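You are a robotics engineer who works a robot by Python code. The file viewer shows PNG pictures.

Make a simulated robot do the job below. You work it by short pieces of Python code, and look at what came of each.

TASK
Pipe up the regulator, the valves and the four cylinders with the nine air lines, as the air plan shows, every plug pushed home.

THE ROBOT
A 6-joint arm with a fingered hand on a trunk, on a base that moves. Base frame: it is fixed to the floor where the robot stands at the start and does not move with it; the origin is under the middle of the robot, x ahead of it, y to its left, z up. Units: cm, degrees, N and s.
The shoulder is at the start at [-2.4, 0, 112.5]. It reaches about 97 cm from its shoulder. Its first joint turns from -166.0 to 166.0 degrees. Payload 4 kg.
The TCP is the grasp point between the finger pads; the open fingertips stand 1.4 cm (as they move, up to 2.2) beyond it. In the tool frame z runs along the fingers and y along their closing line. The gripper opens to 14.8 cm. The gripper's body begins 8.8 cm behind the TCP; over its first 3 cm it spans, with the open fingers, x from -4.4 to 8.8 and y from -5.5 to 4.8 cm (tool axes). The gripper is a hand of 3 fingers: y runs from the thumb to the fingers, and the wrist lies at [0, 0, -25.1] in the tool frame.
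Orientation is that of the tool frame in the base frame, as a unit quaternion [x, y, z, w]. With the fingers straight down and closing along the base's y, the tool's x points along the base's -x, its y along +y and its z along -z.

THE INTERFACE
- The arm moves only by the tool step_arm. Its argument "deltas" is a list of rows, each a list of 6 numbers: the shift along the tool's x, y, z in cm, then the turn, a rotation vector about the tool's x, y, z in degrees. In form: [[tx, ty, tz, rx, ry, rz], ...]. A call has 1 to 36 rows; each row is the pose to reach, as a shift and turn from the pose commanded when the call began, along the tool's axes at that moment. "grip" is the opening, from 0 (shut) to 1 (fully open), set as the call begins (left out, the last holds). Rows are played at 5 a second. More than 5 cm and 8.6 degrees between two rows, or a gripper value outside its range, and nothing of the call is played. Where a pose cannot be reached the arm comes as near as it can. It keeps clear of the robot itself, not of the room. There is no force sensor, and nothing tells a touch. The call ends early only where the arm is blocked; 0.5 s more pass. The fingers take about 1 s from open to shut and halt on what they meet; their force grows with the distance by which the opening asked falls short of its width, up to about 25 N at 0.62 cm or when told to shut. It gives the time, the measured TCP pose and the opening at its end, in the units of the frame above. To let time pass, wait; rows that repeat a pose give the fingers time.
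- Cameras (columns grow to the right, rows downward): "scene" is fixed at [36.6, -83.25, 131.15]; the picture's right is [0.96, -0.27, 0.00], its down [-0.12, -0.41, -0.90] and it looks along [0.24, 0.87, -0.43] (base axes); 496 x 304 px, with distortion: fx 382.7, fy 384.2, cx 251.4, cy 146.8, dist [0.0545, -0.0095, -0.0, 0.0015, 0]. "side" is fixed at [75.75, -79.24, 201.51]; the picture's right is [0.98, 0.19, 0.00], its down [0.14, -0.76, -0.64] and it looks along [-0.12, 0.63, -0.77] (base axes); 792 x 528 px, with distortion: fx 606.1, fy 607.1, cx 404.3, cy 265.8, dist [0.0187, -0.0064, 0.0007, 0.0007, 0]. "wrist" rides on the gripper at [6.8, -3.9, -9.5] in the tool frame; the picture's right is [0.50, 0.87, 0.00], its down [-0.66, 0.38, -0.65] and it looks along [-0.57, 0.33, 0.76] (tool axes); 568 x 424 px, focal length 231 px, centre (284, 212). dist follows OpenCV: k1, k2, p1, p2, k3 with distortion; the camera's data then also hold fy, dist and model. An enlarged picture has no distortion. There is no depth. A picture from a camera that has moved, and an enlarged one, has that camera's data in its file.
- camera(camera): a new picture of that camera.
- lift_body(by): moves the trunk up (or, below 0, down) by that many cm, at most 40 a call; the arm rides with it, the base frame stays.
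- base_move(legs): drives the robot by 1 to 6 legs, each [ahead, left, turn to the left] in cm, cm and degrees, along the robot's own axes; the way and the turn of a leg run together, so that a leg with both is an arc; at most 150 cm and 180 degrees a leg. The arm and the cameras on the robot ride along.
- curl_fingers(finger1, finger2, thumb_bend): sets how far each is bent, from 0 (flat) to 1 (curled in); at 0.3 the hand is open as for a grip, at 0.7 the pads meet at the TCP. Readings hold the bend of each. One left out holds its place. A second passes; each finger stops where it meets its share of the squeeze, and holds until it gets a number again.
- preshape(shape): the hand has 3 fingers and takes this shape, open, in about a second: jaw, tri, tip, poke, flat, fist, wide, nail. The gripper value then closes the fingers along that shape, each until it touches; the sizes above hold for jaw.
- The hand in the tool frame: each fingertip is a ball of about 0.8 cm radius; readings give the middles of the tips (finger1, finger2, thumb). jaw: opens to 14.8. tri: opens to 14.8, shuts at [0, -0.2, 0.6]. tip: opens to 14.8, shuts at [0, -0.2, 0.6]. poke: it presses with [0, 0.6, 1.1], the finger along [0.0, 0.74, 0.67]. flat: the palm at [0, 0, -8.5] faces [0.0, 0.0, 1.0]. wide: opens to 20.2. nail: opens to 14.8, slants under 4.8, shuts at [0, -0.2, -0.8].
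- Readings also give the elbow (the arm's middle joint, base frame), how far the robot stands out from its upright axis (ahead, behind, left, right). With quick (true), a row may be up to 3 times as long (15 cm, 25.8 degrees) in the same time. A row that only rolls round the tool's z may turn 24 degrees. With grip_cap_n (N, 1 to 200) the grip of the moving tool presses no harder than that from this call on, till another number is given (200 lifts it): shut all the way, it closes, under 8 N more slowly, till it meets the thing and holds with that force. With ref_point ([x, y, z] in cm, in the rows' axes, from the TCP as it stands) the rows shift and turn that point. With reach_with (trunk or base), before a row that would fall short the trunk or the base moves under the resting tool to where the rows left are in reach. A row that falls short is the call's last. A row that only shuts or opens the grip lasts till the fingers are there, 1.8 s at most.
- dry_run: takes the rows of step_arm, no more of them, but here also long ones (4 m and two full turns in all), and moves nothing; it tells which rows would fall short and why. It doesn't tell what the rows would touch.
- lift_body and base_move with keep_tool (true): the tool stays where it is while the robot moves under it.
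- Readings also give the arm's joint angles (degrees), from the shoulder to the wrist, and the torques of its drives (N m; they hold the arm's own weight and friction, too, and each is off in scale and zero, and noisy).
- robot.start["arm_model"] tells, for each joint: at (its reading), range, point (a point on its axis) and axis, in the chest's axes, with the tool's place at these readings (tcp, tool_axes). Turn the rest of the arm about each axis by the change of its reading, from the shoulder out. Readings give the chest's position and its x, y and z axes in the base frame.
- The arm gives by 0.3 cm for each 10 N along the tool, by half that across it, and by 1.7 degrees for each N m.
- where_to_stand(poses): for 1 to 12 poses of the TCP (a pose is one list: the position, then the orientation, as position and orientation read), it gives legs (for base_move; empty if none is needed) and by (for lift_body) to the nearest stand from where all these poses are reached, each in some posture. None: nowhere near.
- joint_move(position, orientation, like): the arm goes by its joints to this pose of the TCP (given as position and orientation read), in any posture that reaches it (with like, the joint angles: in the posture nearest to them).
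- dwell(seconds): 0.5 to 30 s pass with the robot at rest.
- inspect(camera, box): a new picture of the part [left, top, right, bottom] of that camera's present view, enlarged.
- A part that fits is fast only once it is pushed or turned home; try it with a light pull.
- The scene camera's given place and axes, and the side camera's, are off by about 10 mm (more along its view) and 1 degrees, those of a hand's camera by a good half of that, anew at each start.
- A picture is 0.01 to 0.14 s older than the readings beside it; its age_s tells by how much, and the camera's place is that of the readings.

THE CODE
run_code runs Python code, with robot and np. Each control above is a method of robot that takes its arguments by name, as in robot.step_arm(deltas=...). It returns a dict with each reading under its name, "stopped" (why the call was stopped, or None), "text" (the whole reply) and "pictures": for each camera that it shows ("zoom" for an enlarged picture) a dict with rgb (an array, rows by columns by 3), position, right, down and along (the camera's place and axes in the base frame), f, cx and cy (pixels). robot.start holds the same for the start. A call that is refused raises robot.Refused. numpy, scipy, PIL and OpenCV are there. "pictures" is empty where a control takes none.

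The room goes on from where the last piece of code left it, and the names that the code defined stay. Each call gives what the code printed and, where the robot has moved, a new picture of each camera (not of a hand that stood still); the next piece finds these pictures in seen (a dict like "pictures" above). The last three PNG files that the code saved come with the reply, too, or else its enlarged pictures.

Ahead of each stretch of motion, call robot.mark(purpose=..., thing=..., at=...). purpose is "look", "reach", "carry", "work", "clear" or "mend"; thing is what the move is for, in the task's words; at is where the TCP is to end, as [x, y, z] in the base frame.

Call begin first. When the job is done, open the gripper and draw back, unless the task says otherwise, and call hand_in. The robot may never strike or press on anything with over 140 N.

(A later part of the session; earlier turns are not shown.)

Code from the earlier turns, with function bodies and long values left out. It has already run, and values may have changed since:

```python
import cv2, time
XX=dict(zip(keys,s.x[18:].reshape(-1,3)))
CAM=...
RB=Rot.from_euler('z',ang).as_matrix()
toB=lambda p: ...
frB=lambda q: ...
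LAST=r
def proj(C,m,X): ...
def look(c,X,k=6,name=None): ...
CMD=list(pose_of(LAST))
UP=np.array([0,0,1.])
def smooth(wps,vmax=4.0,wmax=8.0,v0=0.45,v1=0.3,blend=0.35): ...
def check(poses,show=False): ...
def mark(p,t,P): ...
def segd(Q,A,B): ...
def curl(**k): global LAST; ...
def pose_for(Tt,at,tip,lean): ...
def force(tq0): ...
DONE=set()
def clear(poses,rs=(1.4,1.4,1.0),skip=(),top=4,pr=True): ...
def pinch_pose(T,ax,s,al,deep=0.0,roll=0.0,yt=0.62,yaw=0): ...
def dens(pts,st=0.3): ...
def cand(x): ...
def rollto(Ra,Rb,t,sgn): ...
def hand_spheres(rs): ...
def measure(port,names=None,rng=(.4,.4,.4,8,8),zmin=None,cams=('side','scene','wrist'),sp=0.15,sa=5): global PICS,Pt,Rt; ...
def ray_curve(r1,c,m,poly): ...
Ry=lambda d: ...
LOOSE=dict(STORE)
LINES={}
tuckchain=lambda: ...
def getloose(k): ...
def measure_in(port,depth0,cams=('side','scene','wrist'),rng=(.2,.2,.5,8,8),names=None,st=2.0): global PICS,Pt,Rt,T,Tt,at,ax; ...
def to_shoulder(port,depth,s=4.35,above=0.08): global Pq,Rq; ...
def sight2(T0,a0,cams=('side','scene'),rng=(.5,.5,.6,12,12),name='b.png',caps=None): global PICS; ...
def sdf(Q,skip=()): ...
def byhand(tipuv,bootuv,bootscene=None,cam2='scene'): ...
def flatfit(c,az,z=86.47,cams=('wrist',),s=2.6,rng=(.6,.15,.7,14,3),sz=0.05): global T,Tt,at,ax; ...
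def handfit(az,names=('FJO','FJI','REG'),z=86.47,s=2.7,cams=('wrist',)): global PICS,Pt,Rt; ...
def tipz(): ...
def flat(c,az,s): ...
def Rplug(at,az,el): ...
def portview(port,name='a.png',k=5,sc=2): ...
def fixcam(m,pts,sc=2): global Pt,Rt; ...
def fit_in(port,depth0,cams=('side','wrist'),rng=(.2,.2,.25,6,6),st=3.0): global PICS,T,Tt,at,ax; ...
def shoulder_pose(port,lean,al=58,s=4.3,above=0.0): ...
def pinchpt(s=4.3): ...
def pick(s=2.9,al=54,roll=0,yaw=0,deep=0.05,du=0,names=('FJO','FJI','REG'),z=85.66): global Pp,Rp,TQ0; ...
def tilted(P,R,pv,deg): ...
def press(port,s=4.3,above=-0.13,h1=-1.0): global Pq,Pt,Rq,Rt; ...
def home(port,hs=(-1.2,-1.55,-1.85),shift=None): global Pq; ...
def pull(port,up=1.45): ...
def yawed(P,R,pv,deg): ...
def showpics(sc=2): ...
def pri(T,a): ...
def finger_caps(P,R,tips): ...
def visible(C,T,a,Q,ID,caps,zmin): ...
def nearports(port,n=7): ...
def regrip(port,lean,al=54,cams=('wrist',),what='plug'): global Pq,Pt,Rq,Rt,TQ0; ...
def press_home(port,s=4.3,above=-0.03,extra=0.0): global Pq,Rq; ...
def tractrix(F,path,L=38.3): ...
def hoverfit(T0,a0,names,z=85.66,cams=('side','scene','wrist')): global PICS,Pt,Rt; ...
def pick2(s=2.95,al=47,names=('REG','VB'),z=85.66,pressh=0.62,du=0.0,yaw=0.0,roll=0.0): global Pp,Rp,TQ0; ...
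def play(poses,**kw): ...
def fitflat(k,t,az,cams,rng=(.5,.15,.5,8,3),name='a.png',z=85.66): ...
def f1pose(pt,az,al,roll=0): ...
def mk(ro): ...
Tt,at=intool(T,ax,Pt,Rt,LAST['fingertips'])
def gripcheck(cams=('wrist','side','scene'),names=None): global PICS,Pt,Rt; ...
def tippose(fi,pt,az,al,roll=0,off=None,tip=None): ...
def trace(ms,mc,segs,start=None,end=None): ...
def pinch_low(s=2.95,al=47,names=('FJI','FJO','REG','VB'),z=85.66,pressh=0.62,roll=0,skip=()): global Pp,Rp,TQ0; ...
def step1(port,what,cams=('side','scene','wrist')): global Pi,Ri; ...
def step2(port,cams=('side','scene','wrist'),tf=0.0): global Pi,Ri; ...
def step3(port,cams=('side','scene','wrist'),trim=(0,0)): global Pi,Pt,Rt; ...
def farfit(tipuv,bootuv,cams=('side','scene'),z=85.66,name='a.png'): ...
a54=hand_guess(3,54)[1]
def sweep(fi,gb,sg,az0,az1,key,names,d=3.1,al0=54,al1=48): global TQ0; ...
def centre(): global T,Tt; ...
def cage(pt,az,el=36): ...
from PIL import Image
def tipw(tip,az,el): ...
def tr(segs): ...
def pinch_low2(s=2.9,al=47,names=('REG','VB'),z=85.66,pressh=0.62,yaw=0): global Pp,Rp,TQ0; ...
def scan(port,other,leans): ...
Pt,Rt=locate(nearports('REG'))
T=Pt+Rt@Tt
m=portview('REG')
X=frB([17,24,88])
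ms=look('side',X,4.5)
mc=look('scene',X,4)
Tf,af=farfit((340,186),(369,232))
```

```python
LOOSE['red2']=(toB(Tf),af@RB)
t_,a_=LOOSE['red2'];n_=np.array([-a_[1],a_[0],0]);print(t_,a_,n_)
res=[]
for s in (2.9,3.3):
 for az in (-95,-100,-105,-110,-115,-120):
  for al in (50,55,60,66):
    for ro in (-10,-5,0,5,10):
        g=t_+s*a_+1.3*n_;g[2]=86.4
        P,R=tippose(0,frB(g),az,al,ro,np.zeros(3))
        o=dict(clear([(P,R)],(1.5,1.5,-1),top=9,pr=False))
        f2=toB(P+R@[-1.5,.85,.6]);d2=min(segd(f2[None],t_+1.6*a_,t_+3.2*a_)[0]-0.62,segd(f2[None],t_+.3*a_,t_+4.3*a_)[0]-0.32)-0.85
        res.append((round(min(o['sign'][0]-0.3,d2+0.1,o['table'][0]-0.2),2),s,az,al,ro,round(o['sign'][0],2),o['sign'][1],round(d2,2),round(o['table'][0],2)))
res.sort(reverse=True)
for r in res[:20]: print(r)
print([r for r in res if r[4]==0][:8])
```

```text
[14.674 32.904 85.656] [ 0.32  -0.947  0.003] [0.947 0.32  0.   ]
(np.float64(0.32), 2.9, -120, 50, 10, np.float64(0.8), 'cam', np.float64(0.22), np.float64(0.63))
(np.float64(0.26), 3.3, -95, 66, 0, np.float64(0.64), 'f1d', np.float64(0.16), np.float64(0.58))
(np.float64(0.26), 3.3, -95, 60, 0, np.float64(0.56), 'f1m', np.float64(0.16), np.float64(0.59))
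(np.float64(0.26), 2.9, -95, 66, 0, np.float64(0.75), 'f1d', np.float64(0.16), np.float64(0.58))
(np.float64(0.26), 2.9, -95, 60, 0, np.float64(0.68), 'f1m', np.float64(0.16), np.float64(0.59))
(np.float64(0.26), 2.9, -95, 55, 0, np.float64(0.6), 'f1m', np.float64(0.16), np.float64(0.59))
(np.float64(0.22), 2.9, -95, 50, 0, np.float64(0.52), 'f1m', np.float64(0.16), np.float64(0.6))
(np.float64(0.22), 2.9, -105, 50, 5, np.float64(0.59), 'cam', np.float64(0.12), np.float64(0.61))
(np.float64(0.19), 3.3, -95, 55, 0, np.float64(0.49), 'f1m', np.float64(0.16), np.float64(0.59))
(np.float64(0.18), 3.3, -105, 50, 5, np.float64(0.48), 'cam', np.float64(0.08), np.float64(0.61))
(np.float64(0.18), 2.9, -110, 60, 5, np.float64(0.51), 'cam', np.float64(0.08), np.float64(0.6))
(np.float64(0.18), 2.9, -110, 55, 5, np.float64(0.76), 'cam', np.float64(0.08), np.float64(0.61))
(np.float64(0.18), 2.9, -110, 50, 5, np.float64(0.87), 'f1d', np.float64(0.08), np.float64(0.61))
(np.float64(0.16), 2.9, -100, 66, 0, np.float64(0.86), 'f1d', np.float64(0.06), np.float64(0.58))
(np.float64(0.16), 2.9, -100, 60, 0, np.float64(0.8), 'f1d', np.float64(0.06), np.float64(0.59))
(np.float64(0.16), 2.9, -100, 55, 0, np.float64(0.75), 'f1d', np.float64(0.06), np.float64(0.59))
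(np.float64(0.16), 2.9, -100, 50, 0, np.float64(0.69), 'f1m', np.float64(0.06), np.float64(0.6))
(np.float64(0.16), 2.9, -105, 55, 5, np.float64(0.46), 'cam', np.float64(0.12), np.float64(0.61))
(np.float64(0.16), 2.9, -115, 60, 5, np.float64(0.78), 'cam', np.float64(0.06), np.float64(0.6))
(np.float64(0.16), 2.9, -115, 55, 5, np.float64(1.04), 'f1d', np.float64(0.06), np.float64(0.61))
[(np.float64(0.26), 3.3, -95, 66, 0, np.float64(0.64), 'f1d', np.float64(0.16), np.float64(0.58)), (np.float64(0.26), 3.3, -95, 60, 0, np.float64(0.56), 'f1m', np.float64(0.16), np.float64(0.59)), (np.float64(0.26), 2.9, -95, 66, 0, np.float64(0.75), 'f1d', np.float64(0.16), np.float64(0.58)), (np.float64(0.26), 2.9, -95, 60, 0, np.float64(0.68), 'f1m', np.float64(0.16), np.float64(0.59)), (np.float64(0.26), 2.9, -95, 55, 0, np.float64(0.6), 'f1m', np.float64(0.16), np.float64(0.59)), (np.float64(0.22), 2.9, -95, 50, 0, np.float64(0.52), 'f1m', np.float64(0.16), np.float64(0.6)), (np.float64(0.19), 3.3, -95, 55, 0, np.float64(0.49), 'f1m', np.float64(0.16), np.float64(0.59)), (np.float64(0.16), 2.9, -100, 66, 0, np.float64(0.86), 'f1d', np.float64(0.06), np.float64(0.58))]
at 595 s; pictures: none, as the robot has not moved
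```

```python
LINES['red']=dens(np.array([(17.7,0,94),(18.3,1.2,96.5),(20.5,4,98.5),(22.5,8,98),(22.5,13,94),(20.5,20,89.5),(18.5,25,86.3),(16.3,28.3,85.6)]))
g=t_+2.9*a_+1.2*n_;g[2]=88.5
Ph,Rh=tippose(0,frB(g),-100,55)
W1=(CMD[0]-3*CMD[1][:,2]+0.3*UP,CMD[1])
wps=[W1,(frB([10.5,8,99.5]),Rplug(a54,-42,62)),(frB([10,20,97.5]),Rplug(a54,-80,26)),(Ph+RB@[-2.0,-0.5,3.5],Rplug(a54,-99,3)),(Ph,Rh)]
ps=smooth(wps,vmax=4,wmax=7);ok=check(ps,True);o=clear(ps[2:],(1.6,1.6,-1),top=6)
```

```text
rows 20 ik err 0.00 min [ -28.   17.    0.   95. -110.   30.   73.] max [-24.  41.   0. 127.  58.  47. 155.] end [-24.  41.   0.  95.  58.  30.  73.]
[[ -24.   26.    0.  127. -110.   46.  155.]
 [ -26.   23.    0.  126.  -99.   43.  147.]
 [ -27.   20.    0.  123.  -84.   39.  135.]
 [ -28.   18.    0.  120.  -69.   39.  123.]
 [ -28.   17.    0.  117.  -54.   40.  111.]
 [ -28.   17.    0.  114.  -42.   42.  103.]
 [ -28.   18.    0.  111.  -34.   43.  101.]
 [ -27.   20.    0.  108.  -26.   44.  100.]
 [ -27.   21.    0.  105.  -19.   45.   99.]
 [ -26.   22.    0.  103.  -13.   46.   98.]
 [ -26.   23.    0.  101.   -6.   47.   98.]
 [ -25.   24.    0.  100.    0.   47.   98.]
 [ -24.   25.    0.   99.    7.   47.   98.]
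 [ -24.   27.    0.   98.   14.   45.   97.]
 [ -24.   29.    0.   98.   21.   41.   95.]
 [ -24.   31.    0.   98.   31.   37.   92.]
 [ -25.   33.    0.   98.   41.   34.   86.]
 [ -25.   36.    0.   98.   52.   31.   80.]
 [ -24.   39.    0.   96.   56.   31.   76.]
 [ -24.   41.    0.   95.   58.   30.   73.]]
clear: f1dT-loosered2 1.64 @17 | f1d-sign 1.84 @17 | f1dT-table 2.63 @17 | f1d-linered 2.67 @17 | f2m-lineb4 3.33 @0 | thm-linek3 4.12 @0
at 595 s; pictures: none, as the robot has not moved
```

```python
assert ok
mark('reach','red line, second plug',Ph-2.2*UP)
play(ps)
hoverfit(Tf,af,['REG','S2'],cams=('side','scene','wrist'))
print('f1',toB(Pt+Rt@LAST['fingertips'][0]),'f2',toB(Pt+Rt@LAST['fingertips'][1]))
```

```text
t 599.4 stopped None TCP(B) [15.022 31.169 89.38 ] err [-0.251 -0.078 -0.069] [-0.114  0.072  0.092] gap 3.24
  tips [[1.51, 0.78, 0.61], [-1.54, 0.83, 0.59], [0.0, 2.72, -3.51]] q [-23.7, 40.6, 0.0, 94.9, 58.6, 30.5, 73.2] tq [-0.84, -21.35, -0.14, -6.59, 0.22, -0.03, 0.1]
seen []
true-cmd [-0.125 -0.207 -0.335] [-0.14   0.039  0.022]
fit x [-0.061 -0.042 -0.048  1.831  1.084] score [0.41, 0.42, 0.2] n [31, 74, 17] tip(B) [14.753 32.98  85.596] axis(B) [ 0.289 -0.957  0.019]
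tip in tool [-0.724  0.499  3.94 ] axis [ 0.451  0.721 -0.526] alpha 58.28937447409012
  s 2.96 dist 2.72 x 0.90 above 2.25
  s 1.63 dist 3.06 x -1.55 above 2.24
  s 5.84 dist 5.18 x -1.91 above 4.21
az -73.17560517680887
[88.43 88.42]
f1 [16.584 30.491 88.167] f2 [13.571 30.968 88.156]
at 599 s; pictures: scene, wrist, side, b.png
```

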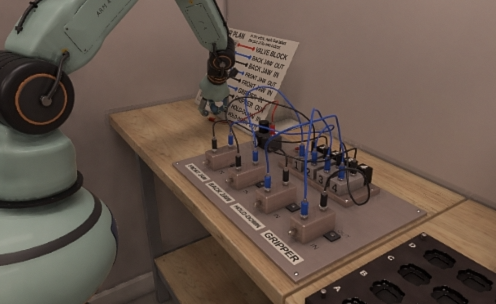

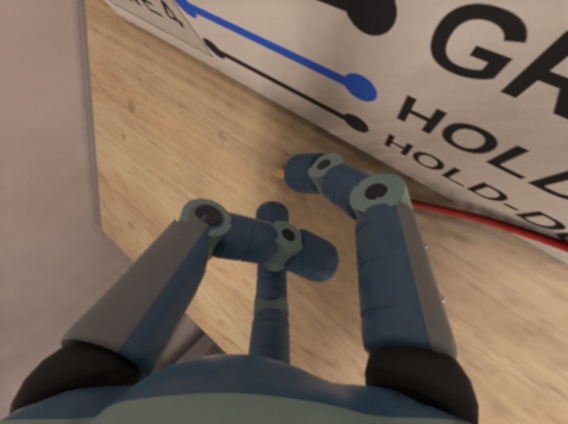

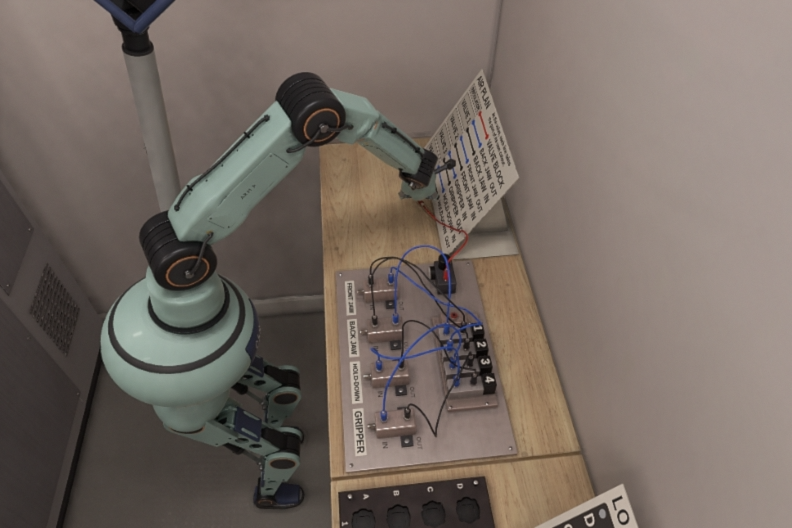

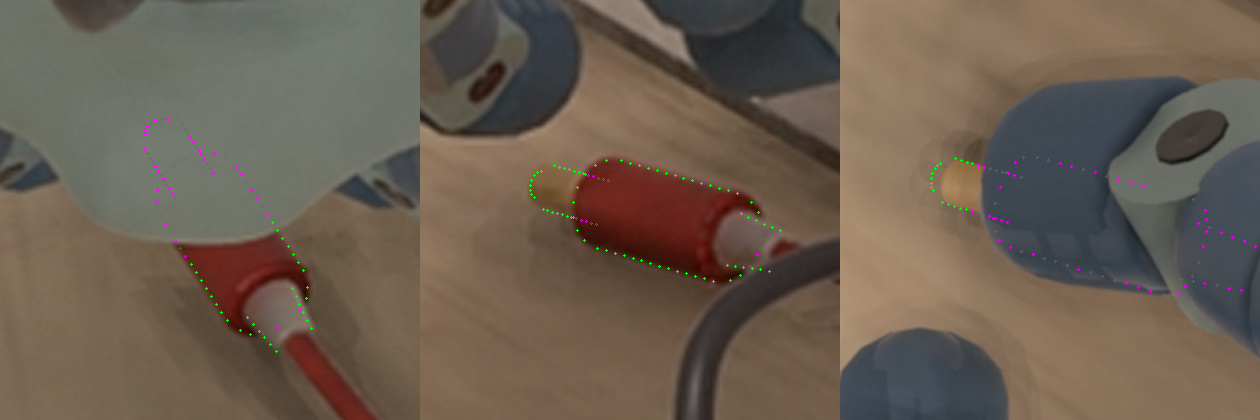

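```python
off=RB@[-0.15,-0.15,-0.12]
pr=[(16.85,30.55,87.4,-100,55),(16.95,30.55,86.8,-100,55),(16.88,30.55,86.5,-100,55),(16.5,30.45,86.35,-98,54),(15.7,30.25,86.27,-93,53),(14.7,29.95,86.2,-87,51.5),(13.7,29.6,86.14,-80,50),(12.8,29.25,86.08,-74,49),(12.3,29.05,86.05,-70,48)]
seq=[tippose(0,frB([u,v,z]),az,al,0,off,LAST['fingertips'][0]) for u,v,z,az,al in pr]
ok=check(seq);o=clear([(p+off,r) for p,r in seq],(1.6,1.6,-1),top=4,skip=('loosered',));assert ok and o[0][1][0]>-0.1
TQ0=list(LAST['joint torques'])
play(seq);print(force(TQ0),tipz());LOOSE.pop('red2')
handfit(-64,['REG','S2'],z=85.66,s=2.8,cams=('side','scene','wrist'))
```

```text
rows 9 ik err 0.00 min [-24.  42.   0.  88.  53.  30.  49.] max [-18.  47.   0.  94.  62.  53.  72.] end [-18.  47.   0.  88.  53.  53.  49.]
clear: f1d-linered 0.17 @5 | f1dT-table 0.18 @8 | f1d-sign 0.69 @2 | wrist-25-knob 8.89 @8
t 601.6 stopped None TCP(B) [10.757 28.783 87.14 ] err [-0.216 -0.062 -0.005] [ 0.022  0.296 -0.043] gap 3.22
  tips [[1.51, 0.78, 0.61], [-1.54, 0.83, 0.59], [0.0, 2.72, -3.51]] q [-18.1, 47.3, 0.0, 88.7, 53.1, 53.0, 49.0] tq [-0.89, -21.92, -0.08, -6.78, 0.29, 0.39, 0.06]
[ 0.864  0.462 -2.122] [86.16 86.15]
seen []
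true-cmd [-0.216 -0.301 -0.135] [-0.015  0.248 -0.079]
fit x [  0.158   0.022   0.473 -11.129   0.445] score [0.24, 0.37, 0.32] n [33, 30, 64] tip(B) [ 9.383 30.481 85.673] axis(B) [ 0.602 -0.799  0.008]
tip in tool [-0.625 -0.801  2.528] axis [ 0.294  0.704 -0.647] alpha 49.67882056905179
  s 2.98 dist 1.36 x 1.26 above 0.33
  s 2.13 dist 1.64 x -1.54 above 0.31
  s 6.57 dist 2.47 x -1.30 above 1.97
az -53.007990596387565
at 602 s; pictures: scene, wrist, side, b.png
```

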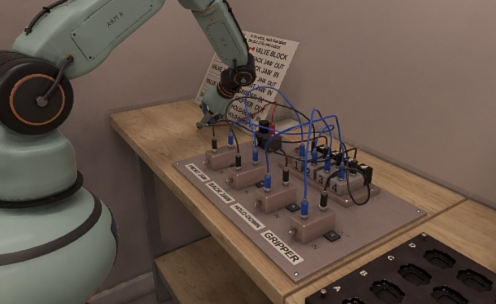

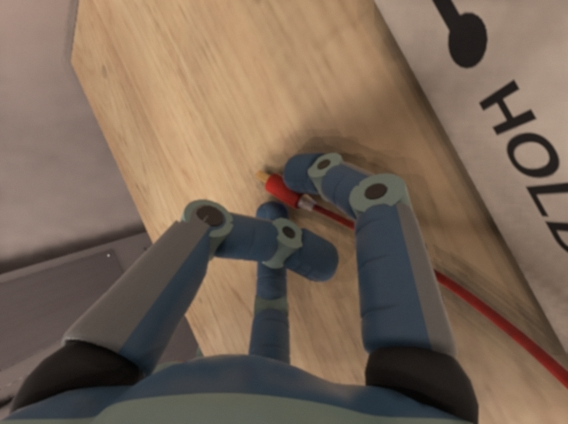

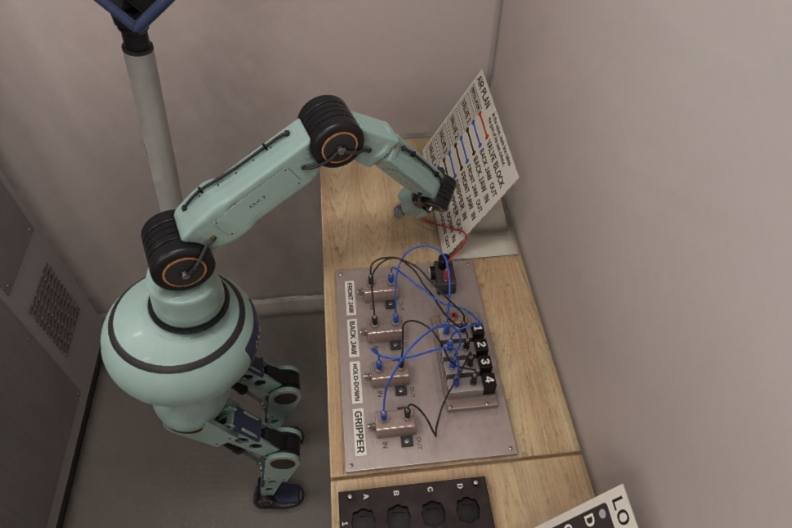

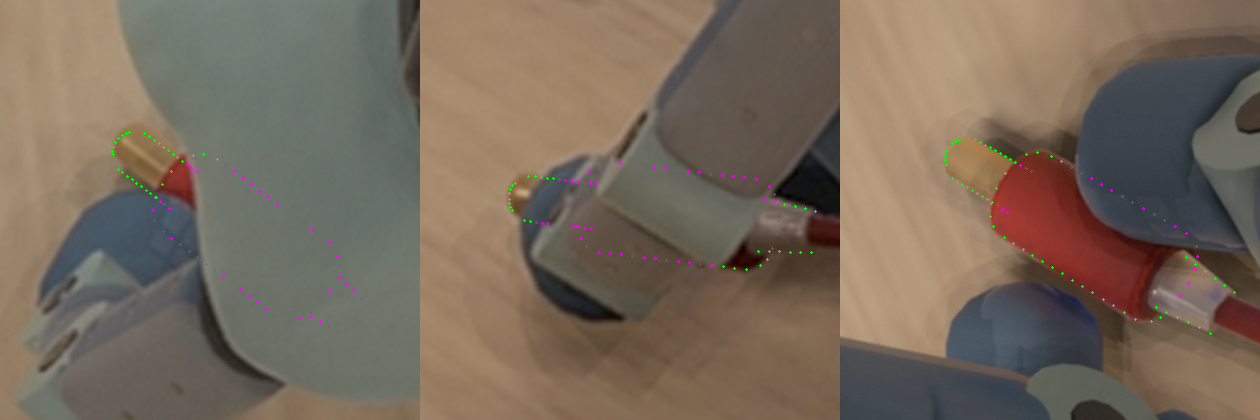

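```python
pinch_low2(2.85,48,['REG','S2'],yaw=-4)
```

```text
clear: f1m-linered 0.50 @0 | f1m-sign 1.90 @0 | wrist-25-knob 9.52 @0
t 603.3 stopped None TCP(B) [11.073 28.518 86.71 ] err [-0.167 -0.1    0.34 ] [0.053 0.114 0.236] gap 3.22
  tips [[1.39, 0.81, 0.67], [-1.4, 0.67, 0.61], [0.0, 2.72, -3.51]] q [-18.4, 52.7, 0.0, 77.2, 43.5, 63.6, 48.1] tq [1.34, -16.3, -0.2, -4.45, -1.23, -1.73, 0.1]
F [-2.824  1.434 12.818] [85.67 85.81]
t 604.3 None bend [0.69, 0.69, 1.0] tips [[1.27, 0.2, 0.32], [-1.13, 0.32, 0.45], [0.0, 2.7, -3.83]] err [-0.262 -0.103 -0.12 ] tq [-0.39, -22.9, -0.14, -5.55, 0.23, 0.12, 0.08]
F [-0.21   0.117  1.24 ] [85.87 85.7 ]
seen []
true-cmd [-0.253 -0.205 -0.136] [-0.082  0.11   0.048]
fit x [-0.076  0.01  -0.044  1.164  0.051] score [0.33] n [56] tip(B) [ 9.305 30.816 85.669] axis(B) [ 0.585 -0.811  0.001]
tip in tool [-0.099 -1.8    2.381] axis [ 0.049  0.742 -0.669] alpha 48.01214179409186
  s 2.93 dist 1.24 x 1.23 above 0.19
  s 2.81 dist 1.17 x -1.17 above 0.01
  s 7.50 dist 1.62 x -0.27 above 1.60
az -54.17167555090188
at 604 s; pictures: scene, wrist, side, b.png
```

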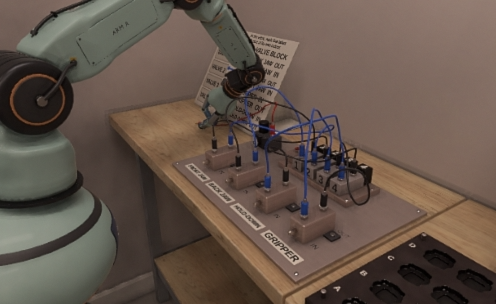

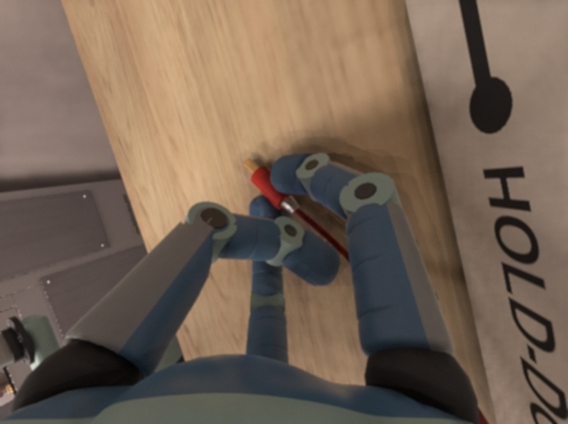

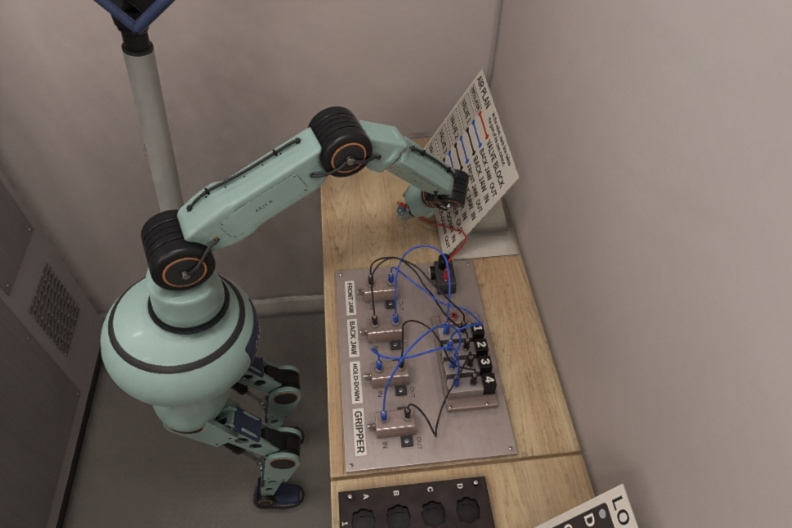

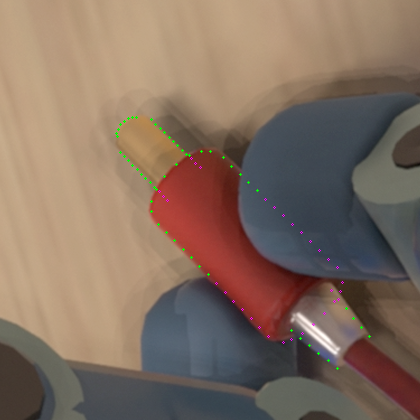

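```python
X=frB([16,-8,96]);ms=look('side',X,6);mc=look('scene',X,4)
def ov(c,m,keys):
    im=cv2.resize((255*(m['rgb']/255.)**0.8).astype('u1'),None,fx=2,fy=2,interpolation=cv2.INTER_CUBIC)
    for k in keys:
        for u in proj(CAM[c],m,np.array([frB(p) for p in LINES[k][::2]])): cv2.circle(im,(int(u[0]*2),int(u[1]*2)),2,(255,255,0),-1)
    for u in proj(CAM[c],m,np.array([XX['VB']+h*UP for h in range(0,9)])): cv2.circle(im,(int(u[0]*2),int(u[1]*2)),3,(0,255,0),-1)
    return im
Image.fromarray(ov('side',ms,('b3',))).save('a.png');Image.fromarray(ov('scene',mc,('b3',))).save('b.png')
```

```text
at 604 s; pictures: a.png, b.png
```

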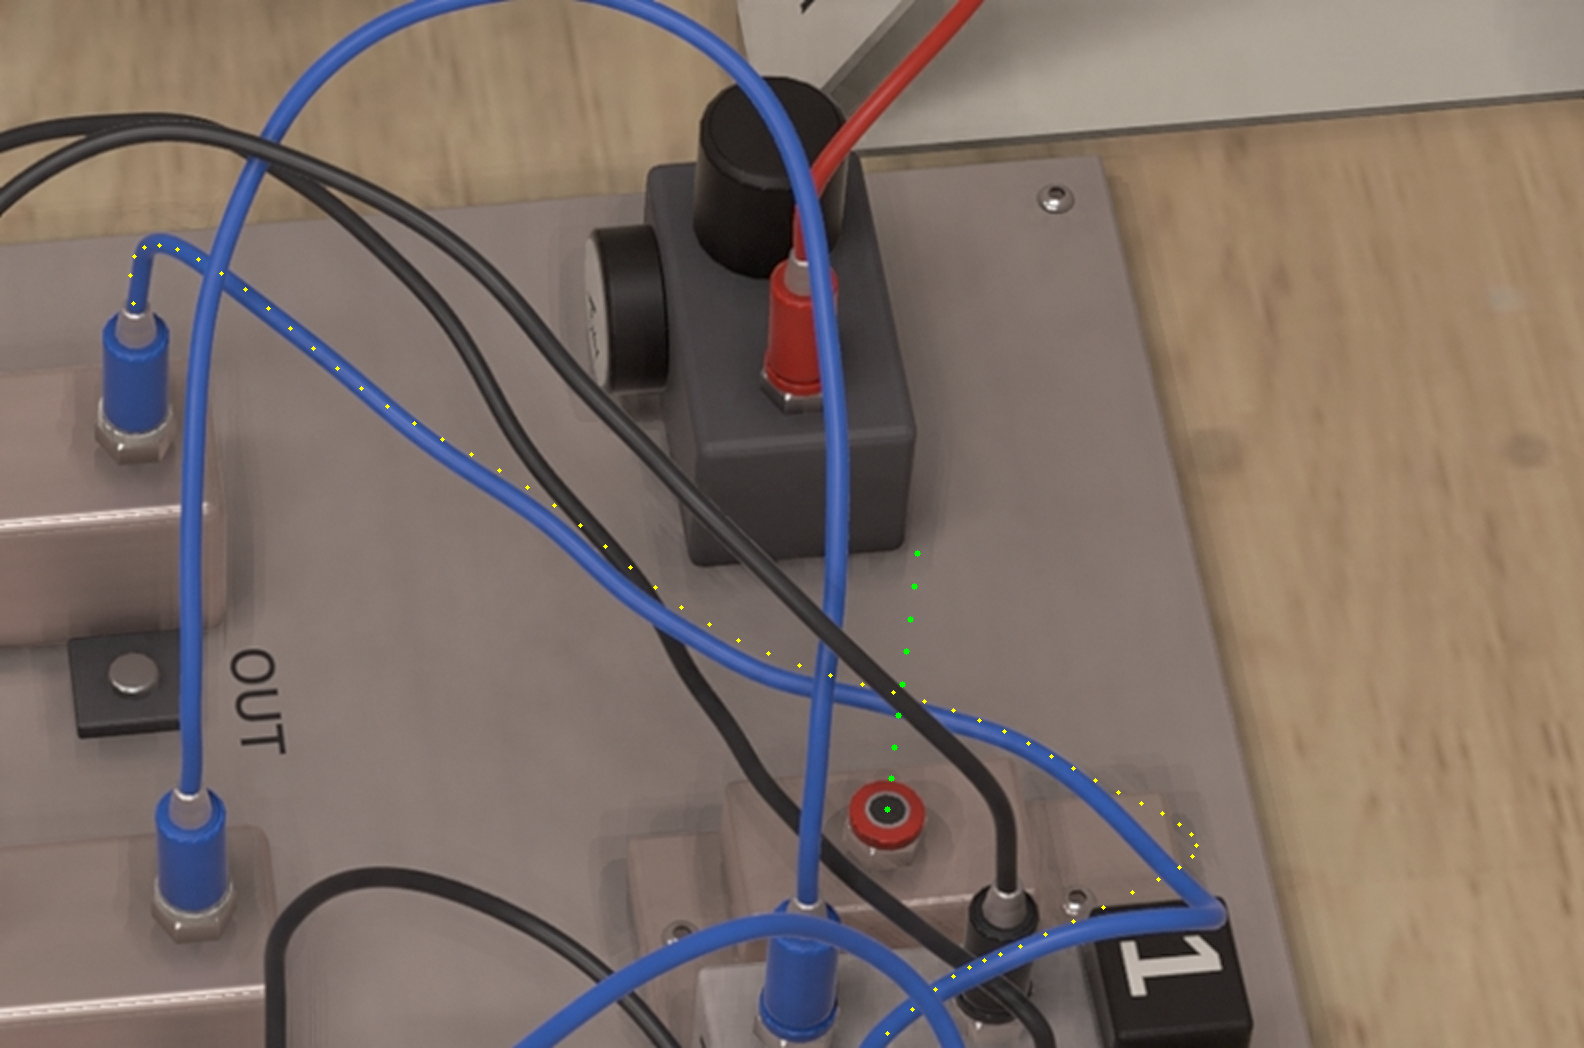

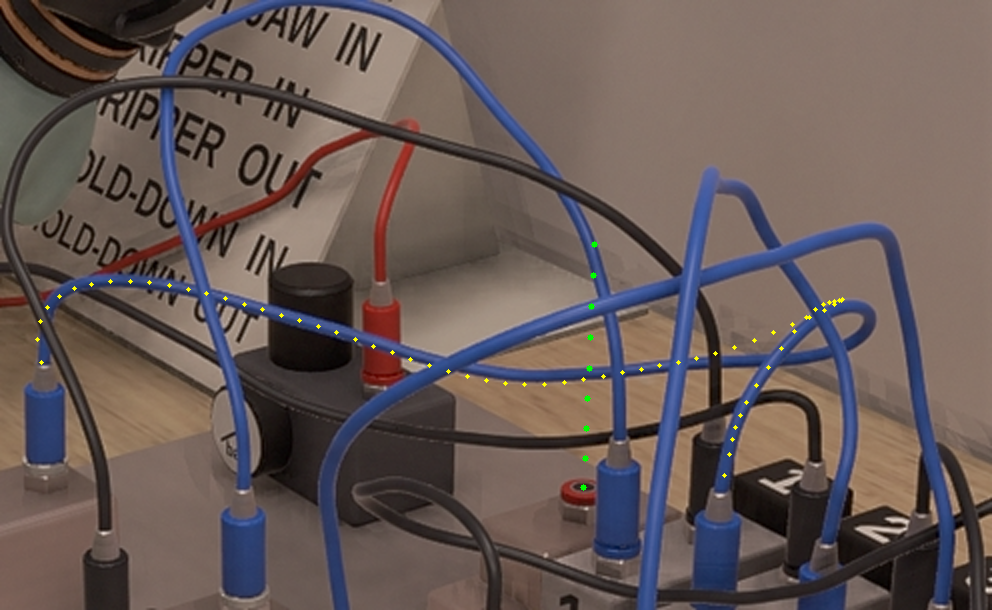

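```python
LINES.pop('red')
lean=76
wps=[tipw([9.2,30.5,88.3],-56,3),tipw([8.8,28.3,95],-68,20),tipw([11.5,20.5,103.5],-88,44),tipw([19,11.5,107.5],-110,57)]
ps=smooth(wps,vmax=3,wmax=6.5);ok=check(ps);o=clear(ps,(1.5,1.5,-1),top=4,skip=('table',))
Ph,Rh=pose_for(Tt,at,XX['VB']+1.4*UP,lean)
w2=[tipw([23.5,1,106],-125,63),tipw([22,-8,101.5],-112,78),(Ph+RB@[0.7,0.9,4.5],Rh),(Ph+RB@[0.35,0.7,1.8],Rh),(Ph,Rh)]
ps2=smooth(wps+w2,vmax=3,wmax=6.5);check(ps2);clear(ps2[12:],(1.5,1.5,-1),top=8)
assert ok and o[0][1][0]>0.5
mark('carry','red line, second plug to the valve block',Ph)
play(ps);gripcheck()
X=frB([16,2,103]);ms=look('side',X,3.2);mc=look('scene',X,2.0)
Image.fromarray((255*(ms['rgb']/255.)**0.8).astype('u1')).save('a.png');Image.fromarray(cv2.resize((255*(mc['rgb']/255.)**0.8).astype('u1'),None,fx=2,fy=2,interpolation=cv2.INTER_CUBIC)).save('c.png')
```

```text
rows 15 ik err 0.00 min [-27.  23.   0.  63. -14.  51.  51.] max [-19.  50.   0.  92.  42.  87. 137.] end [-21.  33.   0.  63. -14.  87. 137.]
clear: f1m-sign 2.68 @0 | cam-wall 8.63 @14 | wrist-25-knob 11.04 @0 | wrist-25-lineb4 12.61 @0
rows 26 ik err 0.00 min [-28.  23.   0.  47. -44.  51.  51.] max [-10.  51.   0.  92.  42.  97. 141.] end [-12.  46.   0.  78. -44.  79. 141.]
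clear: f2m-lineb4 -0.49 @10 | f1dT-lineb3 -0.34 @13 | f2d-linek3 0.39 @13 | f1dT-plugV1k 2.59 @13 | f1dT-linek2 2.66 @13 | thp-plugREG 2.72 @13 | cam-wall 3.25 @5 | f2dT-plugV1b 3.39 @13
t 607.8 stopped None TCP(B) [ 18.302  10.483 110.12 ] err [-0.296  0.034 -0.147] [ 0.119  0.43  -0.028] gap 3.48
  tips [[1.18, 0.41, 0.4], [-1.25, 0.44, 0.5], [0.0, 2.7, -3.83]] q [-21.2, 33.3, 0.0, 62.8, -13.6, 87.4, 137.0] tq [-0.25, -21.68, -0.36, -8.46, -0.34, 0.12, 0.05]
seen ['VB']
pnp 1 maxerr 0.03 bad []
true-cmd [-0.179 -0.166 -0.051] [0.154 0.325 0.086]
fit x [-0.181 -0.136 -0.02   0.439  0.778] score [0.44, 0.26, 0.38] n [55, 22, 51] tip(B) [ 18.658  11.205 107.31 ] axis(B) [-0.167 -0.509  0.844]
tip in tool [-0.18  -1.658  2.562] axis [ 0.059  0.733 -0.677] alpha 47.36699520353346
  s 3.06 dist 1.20 x 1.18 above 0.18
  s 2.87 dist 1.25 x -1.24 above 0.09
  s 7.54 dist 1.76 x -0.26 above 1.74
moved in hand [-0.08   0.142  0.181] 0.8933226154866224  tip-port [18.658 44.797 16.475] tilt [ -9.59  -29.164]
at 608 s; pictures: scene, wrist, side, b.png, a.png, c.png
```

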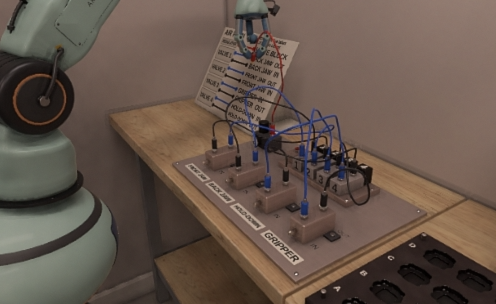

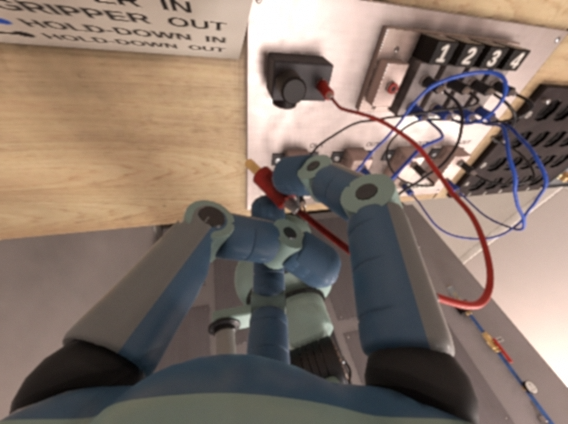

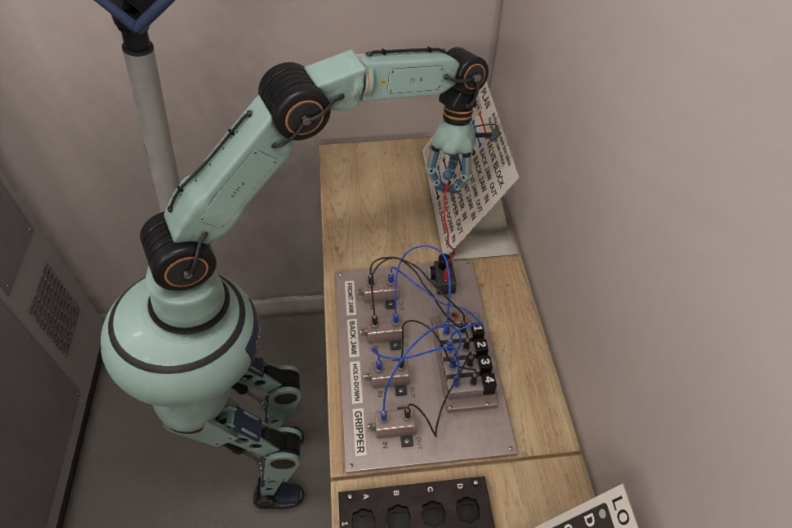

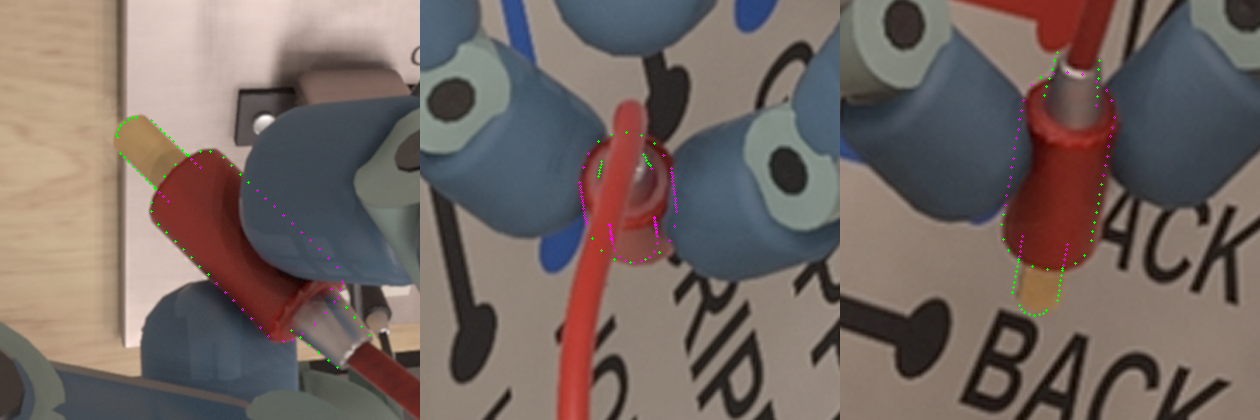

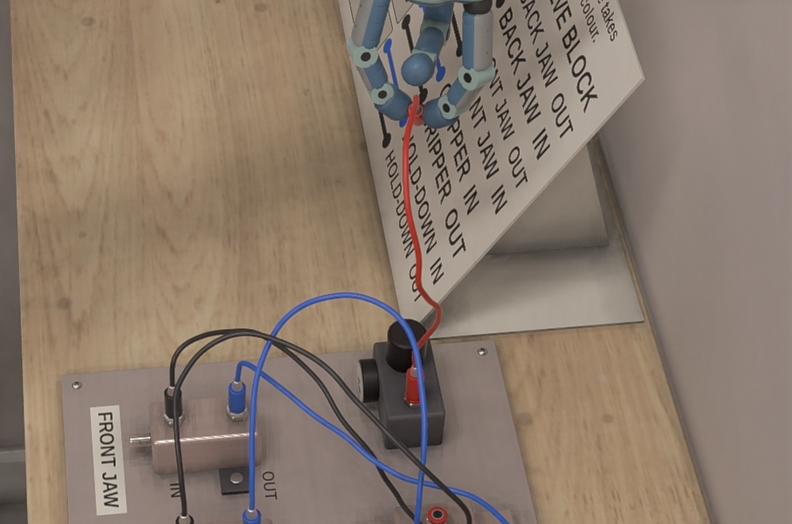

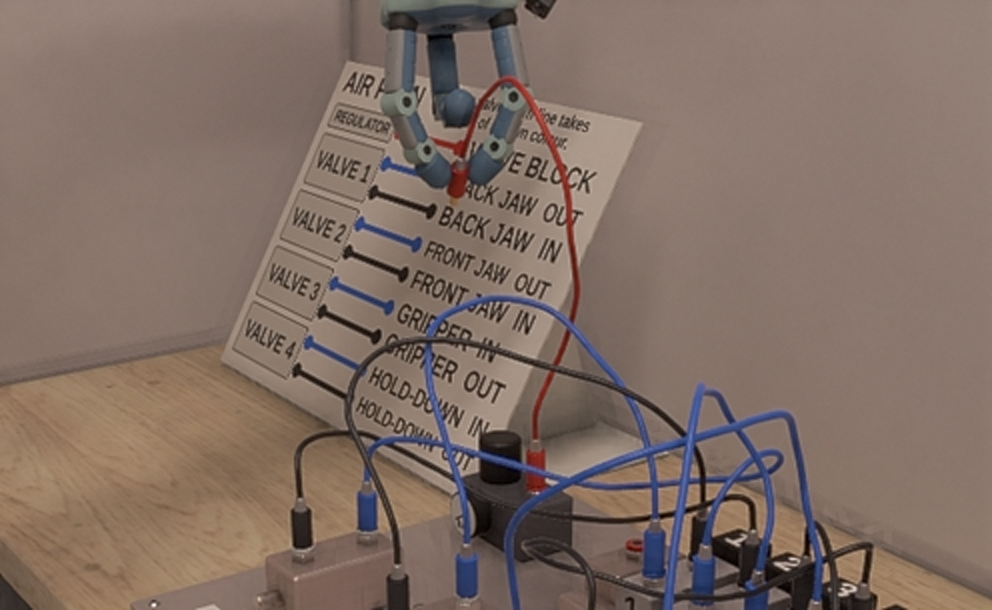

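```python
w2=[tipw([23.8,1.5,106],-126,63),tipw([22.5,-7,102.5],-116,75),tipw([19.8,-9.3,99],-108,85)]
ps=smooth(w2,vmax=2.8,wmax=6);ok=check(ps);o=clear(ps,(1.5,1.5,-1),top=5)
assert ok and all(v[0]>1 for n,v in o if not n.startswith('line'))
play(ps);gripcheck()
X=frB([17,-4,102]);ms=look('side',X,3.6);mc=look('scene',X,2.3)
Image.fromarray((255*(ms['rgb']/255.)**0.8).astype('u1')).save('a.png');Image.fromarray(cv2.resize((255*(mc['rgb']/255.)**0.8).astype('u1'),None,fx=2,fy=2,interpolation=cv2.INTER_CUBIC)).save('c.png')
```

```text
rows 11 ik err 0.00 min [-20.  34.   0.  46. -37.  87. 133.] max [ -9.  45.   0.  68. -14.  98. 141.] end [-11.  43.   0.  68. -37.  87. 135.]
clear: f2d-lineb4 0.47 @10 | cam-wall 3.00 @5 | f2d-linek2 4.17 @10 | cam-sign 5.38 @2 | f1dT-lineb3 6.65 @10
t 610.5 stopped None TCP(B) [ 19.862  -8.85  101.88 ] err [-0.135 -0.006 -0.137] [0.004 0.324 0.04 ] gap 3.47
  tips [[1.18, 0.41, 0.4], [-1.1, 0.36, 0.48], [0.0, 2.7, -3.83]] q [-11.1, 42.8, 0.0, 68.2, -37.5, 87.1, 134.6] tq [0.31, -23.63, 0.1, -6.87, -0.48, 0.2, 0.18]
seen ['VB']
pnp 1 maxerr 0.05 bad []
true-cmd [-0.032 -0.228 -0.103] [0.019 0.355 0.185]
fit x [ 0.039  0.062  0.02  -1.977 -2.504] score [0.37, 0.35, 0.39] n [56, 35, 57] tip(B) [19.865 -9.45  98.929] axis(B) [-0.064 -0.117  0.991]
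tip in tool [-0.1   -1.724  2.465] axis [ 0.03   0.766 -0.642] alpha 50.03579797019627
  s 3.00 dist 1.21 x 1.19 above 0.21
  s 2.84 dist 1.10 x -1.09 above 0.18
  s 7.43 dist 1.98 x -0.13 above 1.98
moved in hand [ 0.079 -0.066 -0.097] 3.1872897375197575  tip-port [19.864 24.142  8.094] tilt [-3.672 -6.728]
at 610 s; pictures: scene, wrist, side, b.png, a.png, c.png
```

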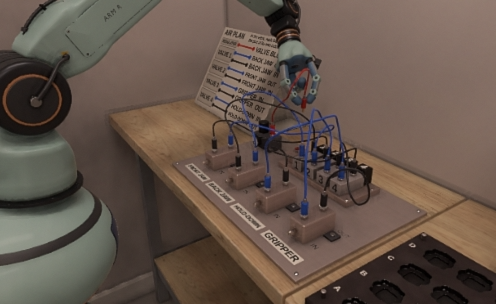

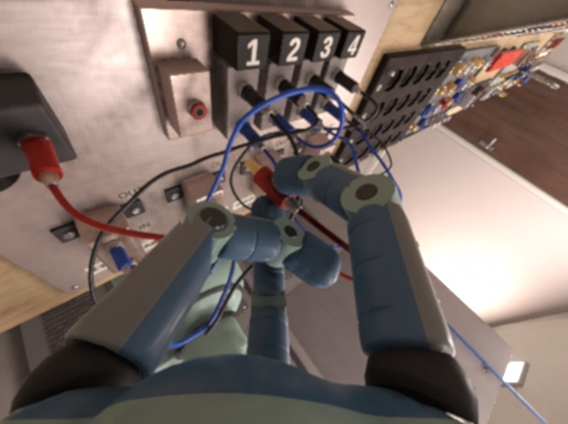

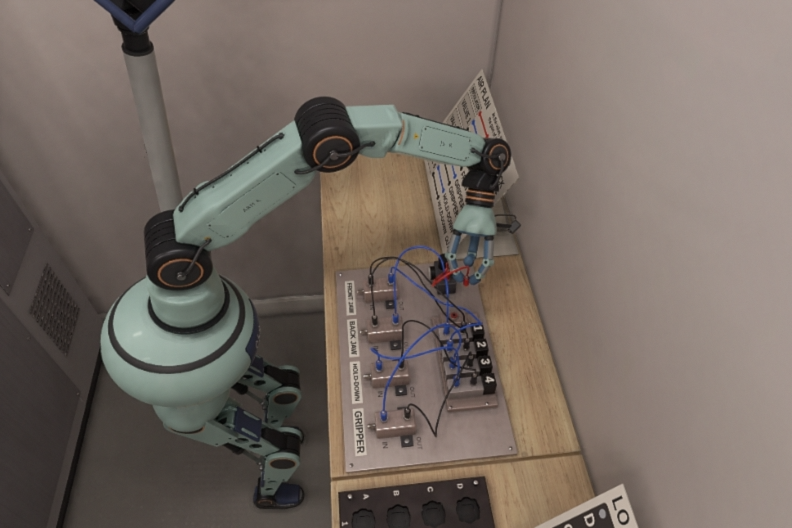

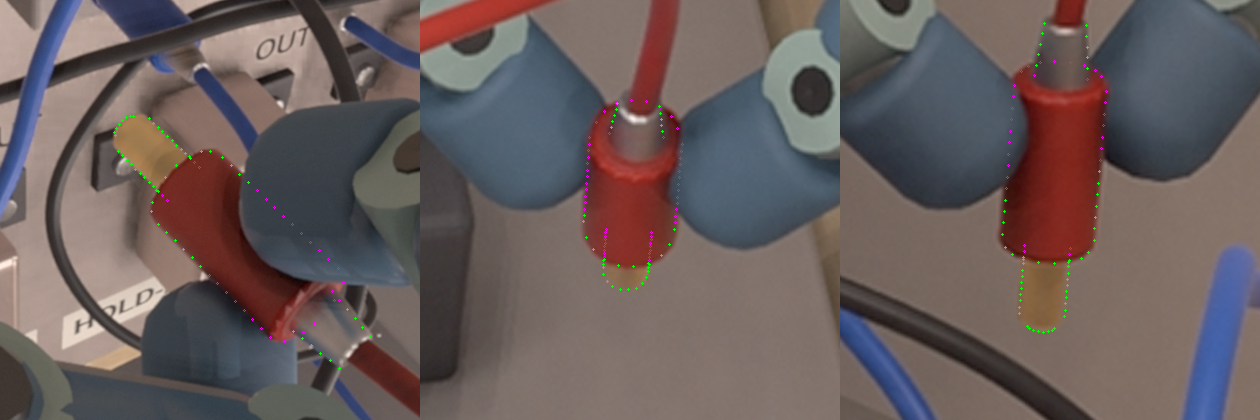

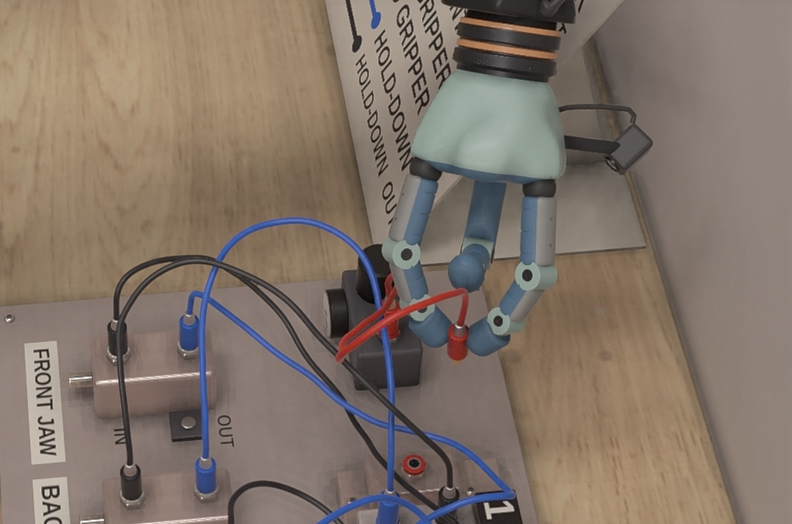

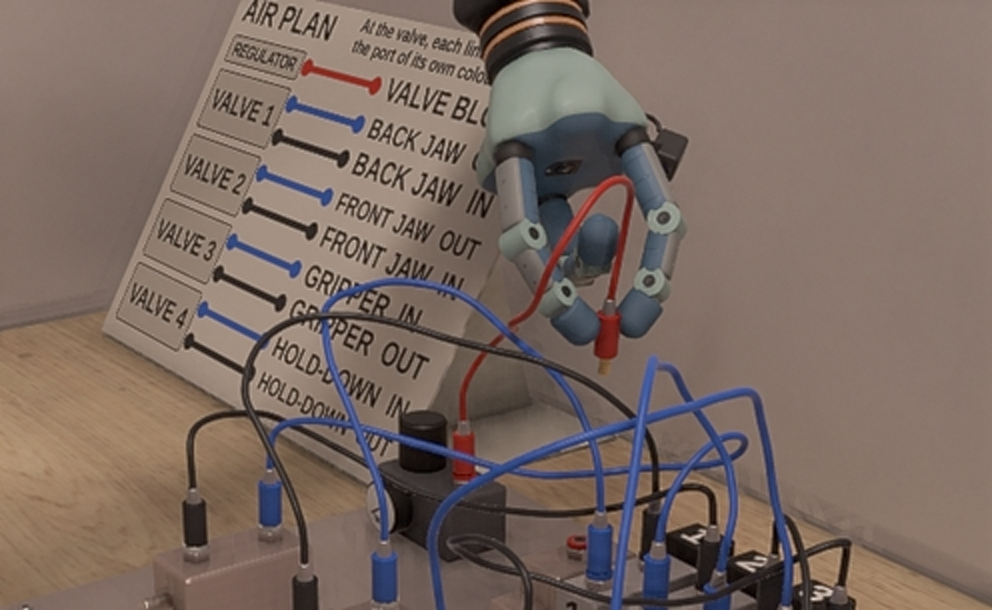

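```python
Ph,Rh=pose_for(Tt,at,XX['VB']+1.4*UP,lean)
w2=[(Ph+RB@[0.85,1.0,3.8],Rh),(Ph+RB@[0.4,0.7,1.5],Rh),(Ph,Rh)]
ps=smooth(w2,vmax=2.0,wmax=6);ok=check(ps);o=clear(ps,(1.5,1.5,-1),top=7)
clear([(Ph-1.95*UP,Rh)],(1.5,1.5,-1),top=6,skip=('portVB',))
assert ok and all(v[0]>1 for n,v in o if not n.startswith('line'))
play(ps);TQ0=list(LAST['joint torques'])
measure('VB',sp=.35,sa=10,rng=(.7,.7,.5,14,14));m=portview('VB')
```

```text
rows 6 ik err 0.00 min [-13.  43.   0.  70. -45.  81. 135.] max [-12.  48.   0.  77. -39.  86. 141.] end [-13.  48.   0.  77. -45.  81. 141.]
clear: f2m-lineb4 -0.80 @1 | f1dT-lineb3 -0.29 @5 | f2d-linek3 0.57 @5 | thp-plugREG 2.38 @5 | f1dT-plugV1k 2.81 @5 | f1dT-linek2 2.87 @5 | wrist-25-sign 3.33 @5
clear: f2d-lineb3 -0.81 @0 | f2d-linek3 -0.36 @0 | palm-plugREG 1.37 @0 | wrist-25-sign 2.35 @0 | palm-lineb4 2.51 @0 | f1dT-plugV1k 2.51 @0
t 612.0 stopped None TCP(B) [17.702 -9.862 94.65 ] err [-0.219 -0.011  0.014] [-0.027  0.499 -0.213] gap 3.48
  tips [[1.18, 0.41, 0.4], [-1.1, 0.36, 0.48], [0.0, 2.7, -3.83]] q [-12.8, 47.6, 0.0, 76.7, -45.0, 81.3, 140.3] tq [-0.22, -23.88, -0.3, -6.56, -0.65, 0.4, 0.13]
seen ['VB']
pnp 1 maxerr 0.04 bad []
true-cmd [-0.061 -0.125  0.003] [ 0.124  0.372 -0.172]
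fit x [ 0.081  0.091  0.063 -1.618 -1.546] score [0.26, 0.29, 0.39] n [41, 59, 56] tip(B) [ 17.743 -10.604  91.796] axis(B) [-0.02  -0.03   0.999]
tip in tool [-0.01  -1.769  2.316] axis [ 0.012  0.788 -0.616] alpha 51.990677590407046
  s 2.91 dist 1.17 x 1.16 above 0.17
  s 2.80 dist 1.13 x -1.12 above 0.14
  s 7.31 dist 2.09 x -0.08 above 2.09
moved in hand [ 0.09  -0.045 -0.149] 2.236773774921018  tip-port [ 0.042 -0.004  1.466] tilt [-1.174 -1.741]
at 613 s; pictures: scene, wrist, side, b.png, a.png
```

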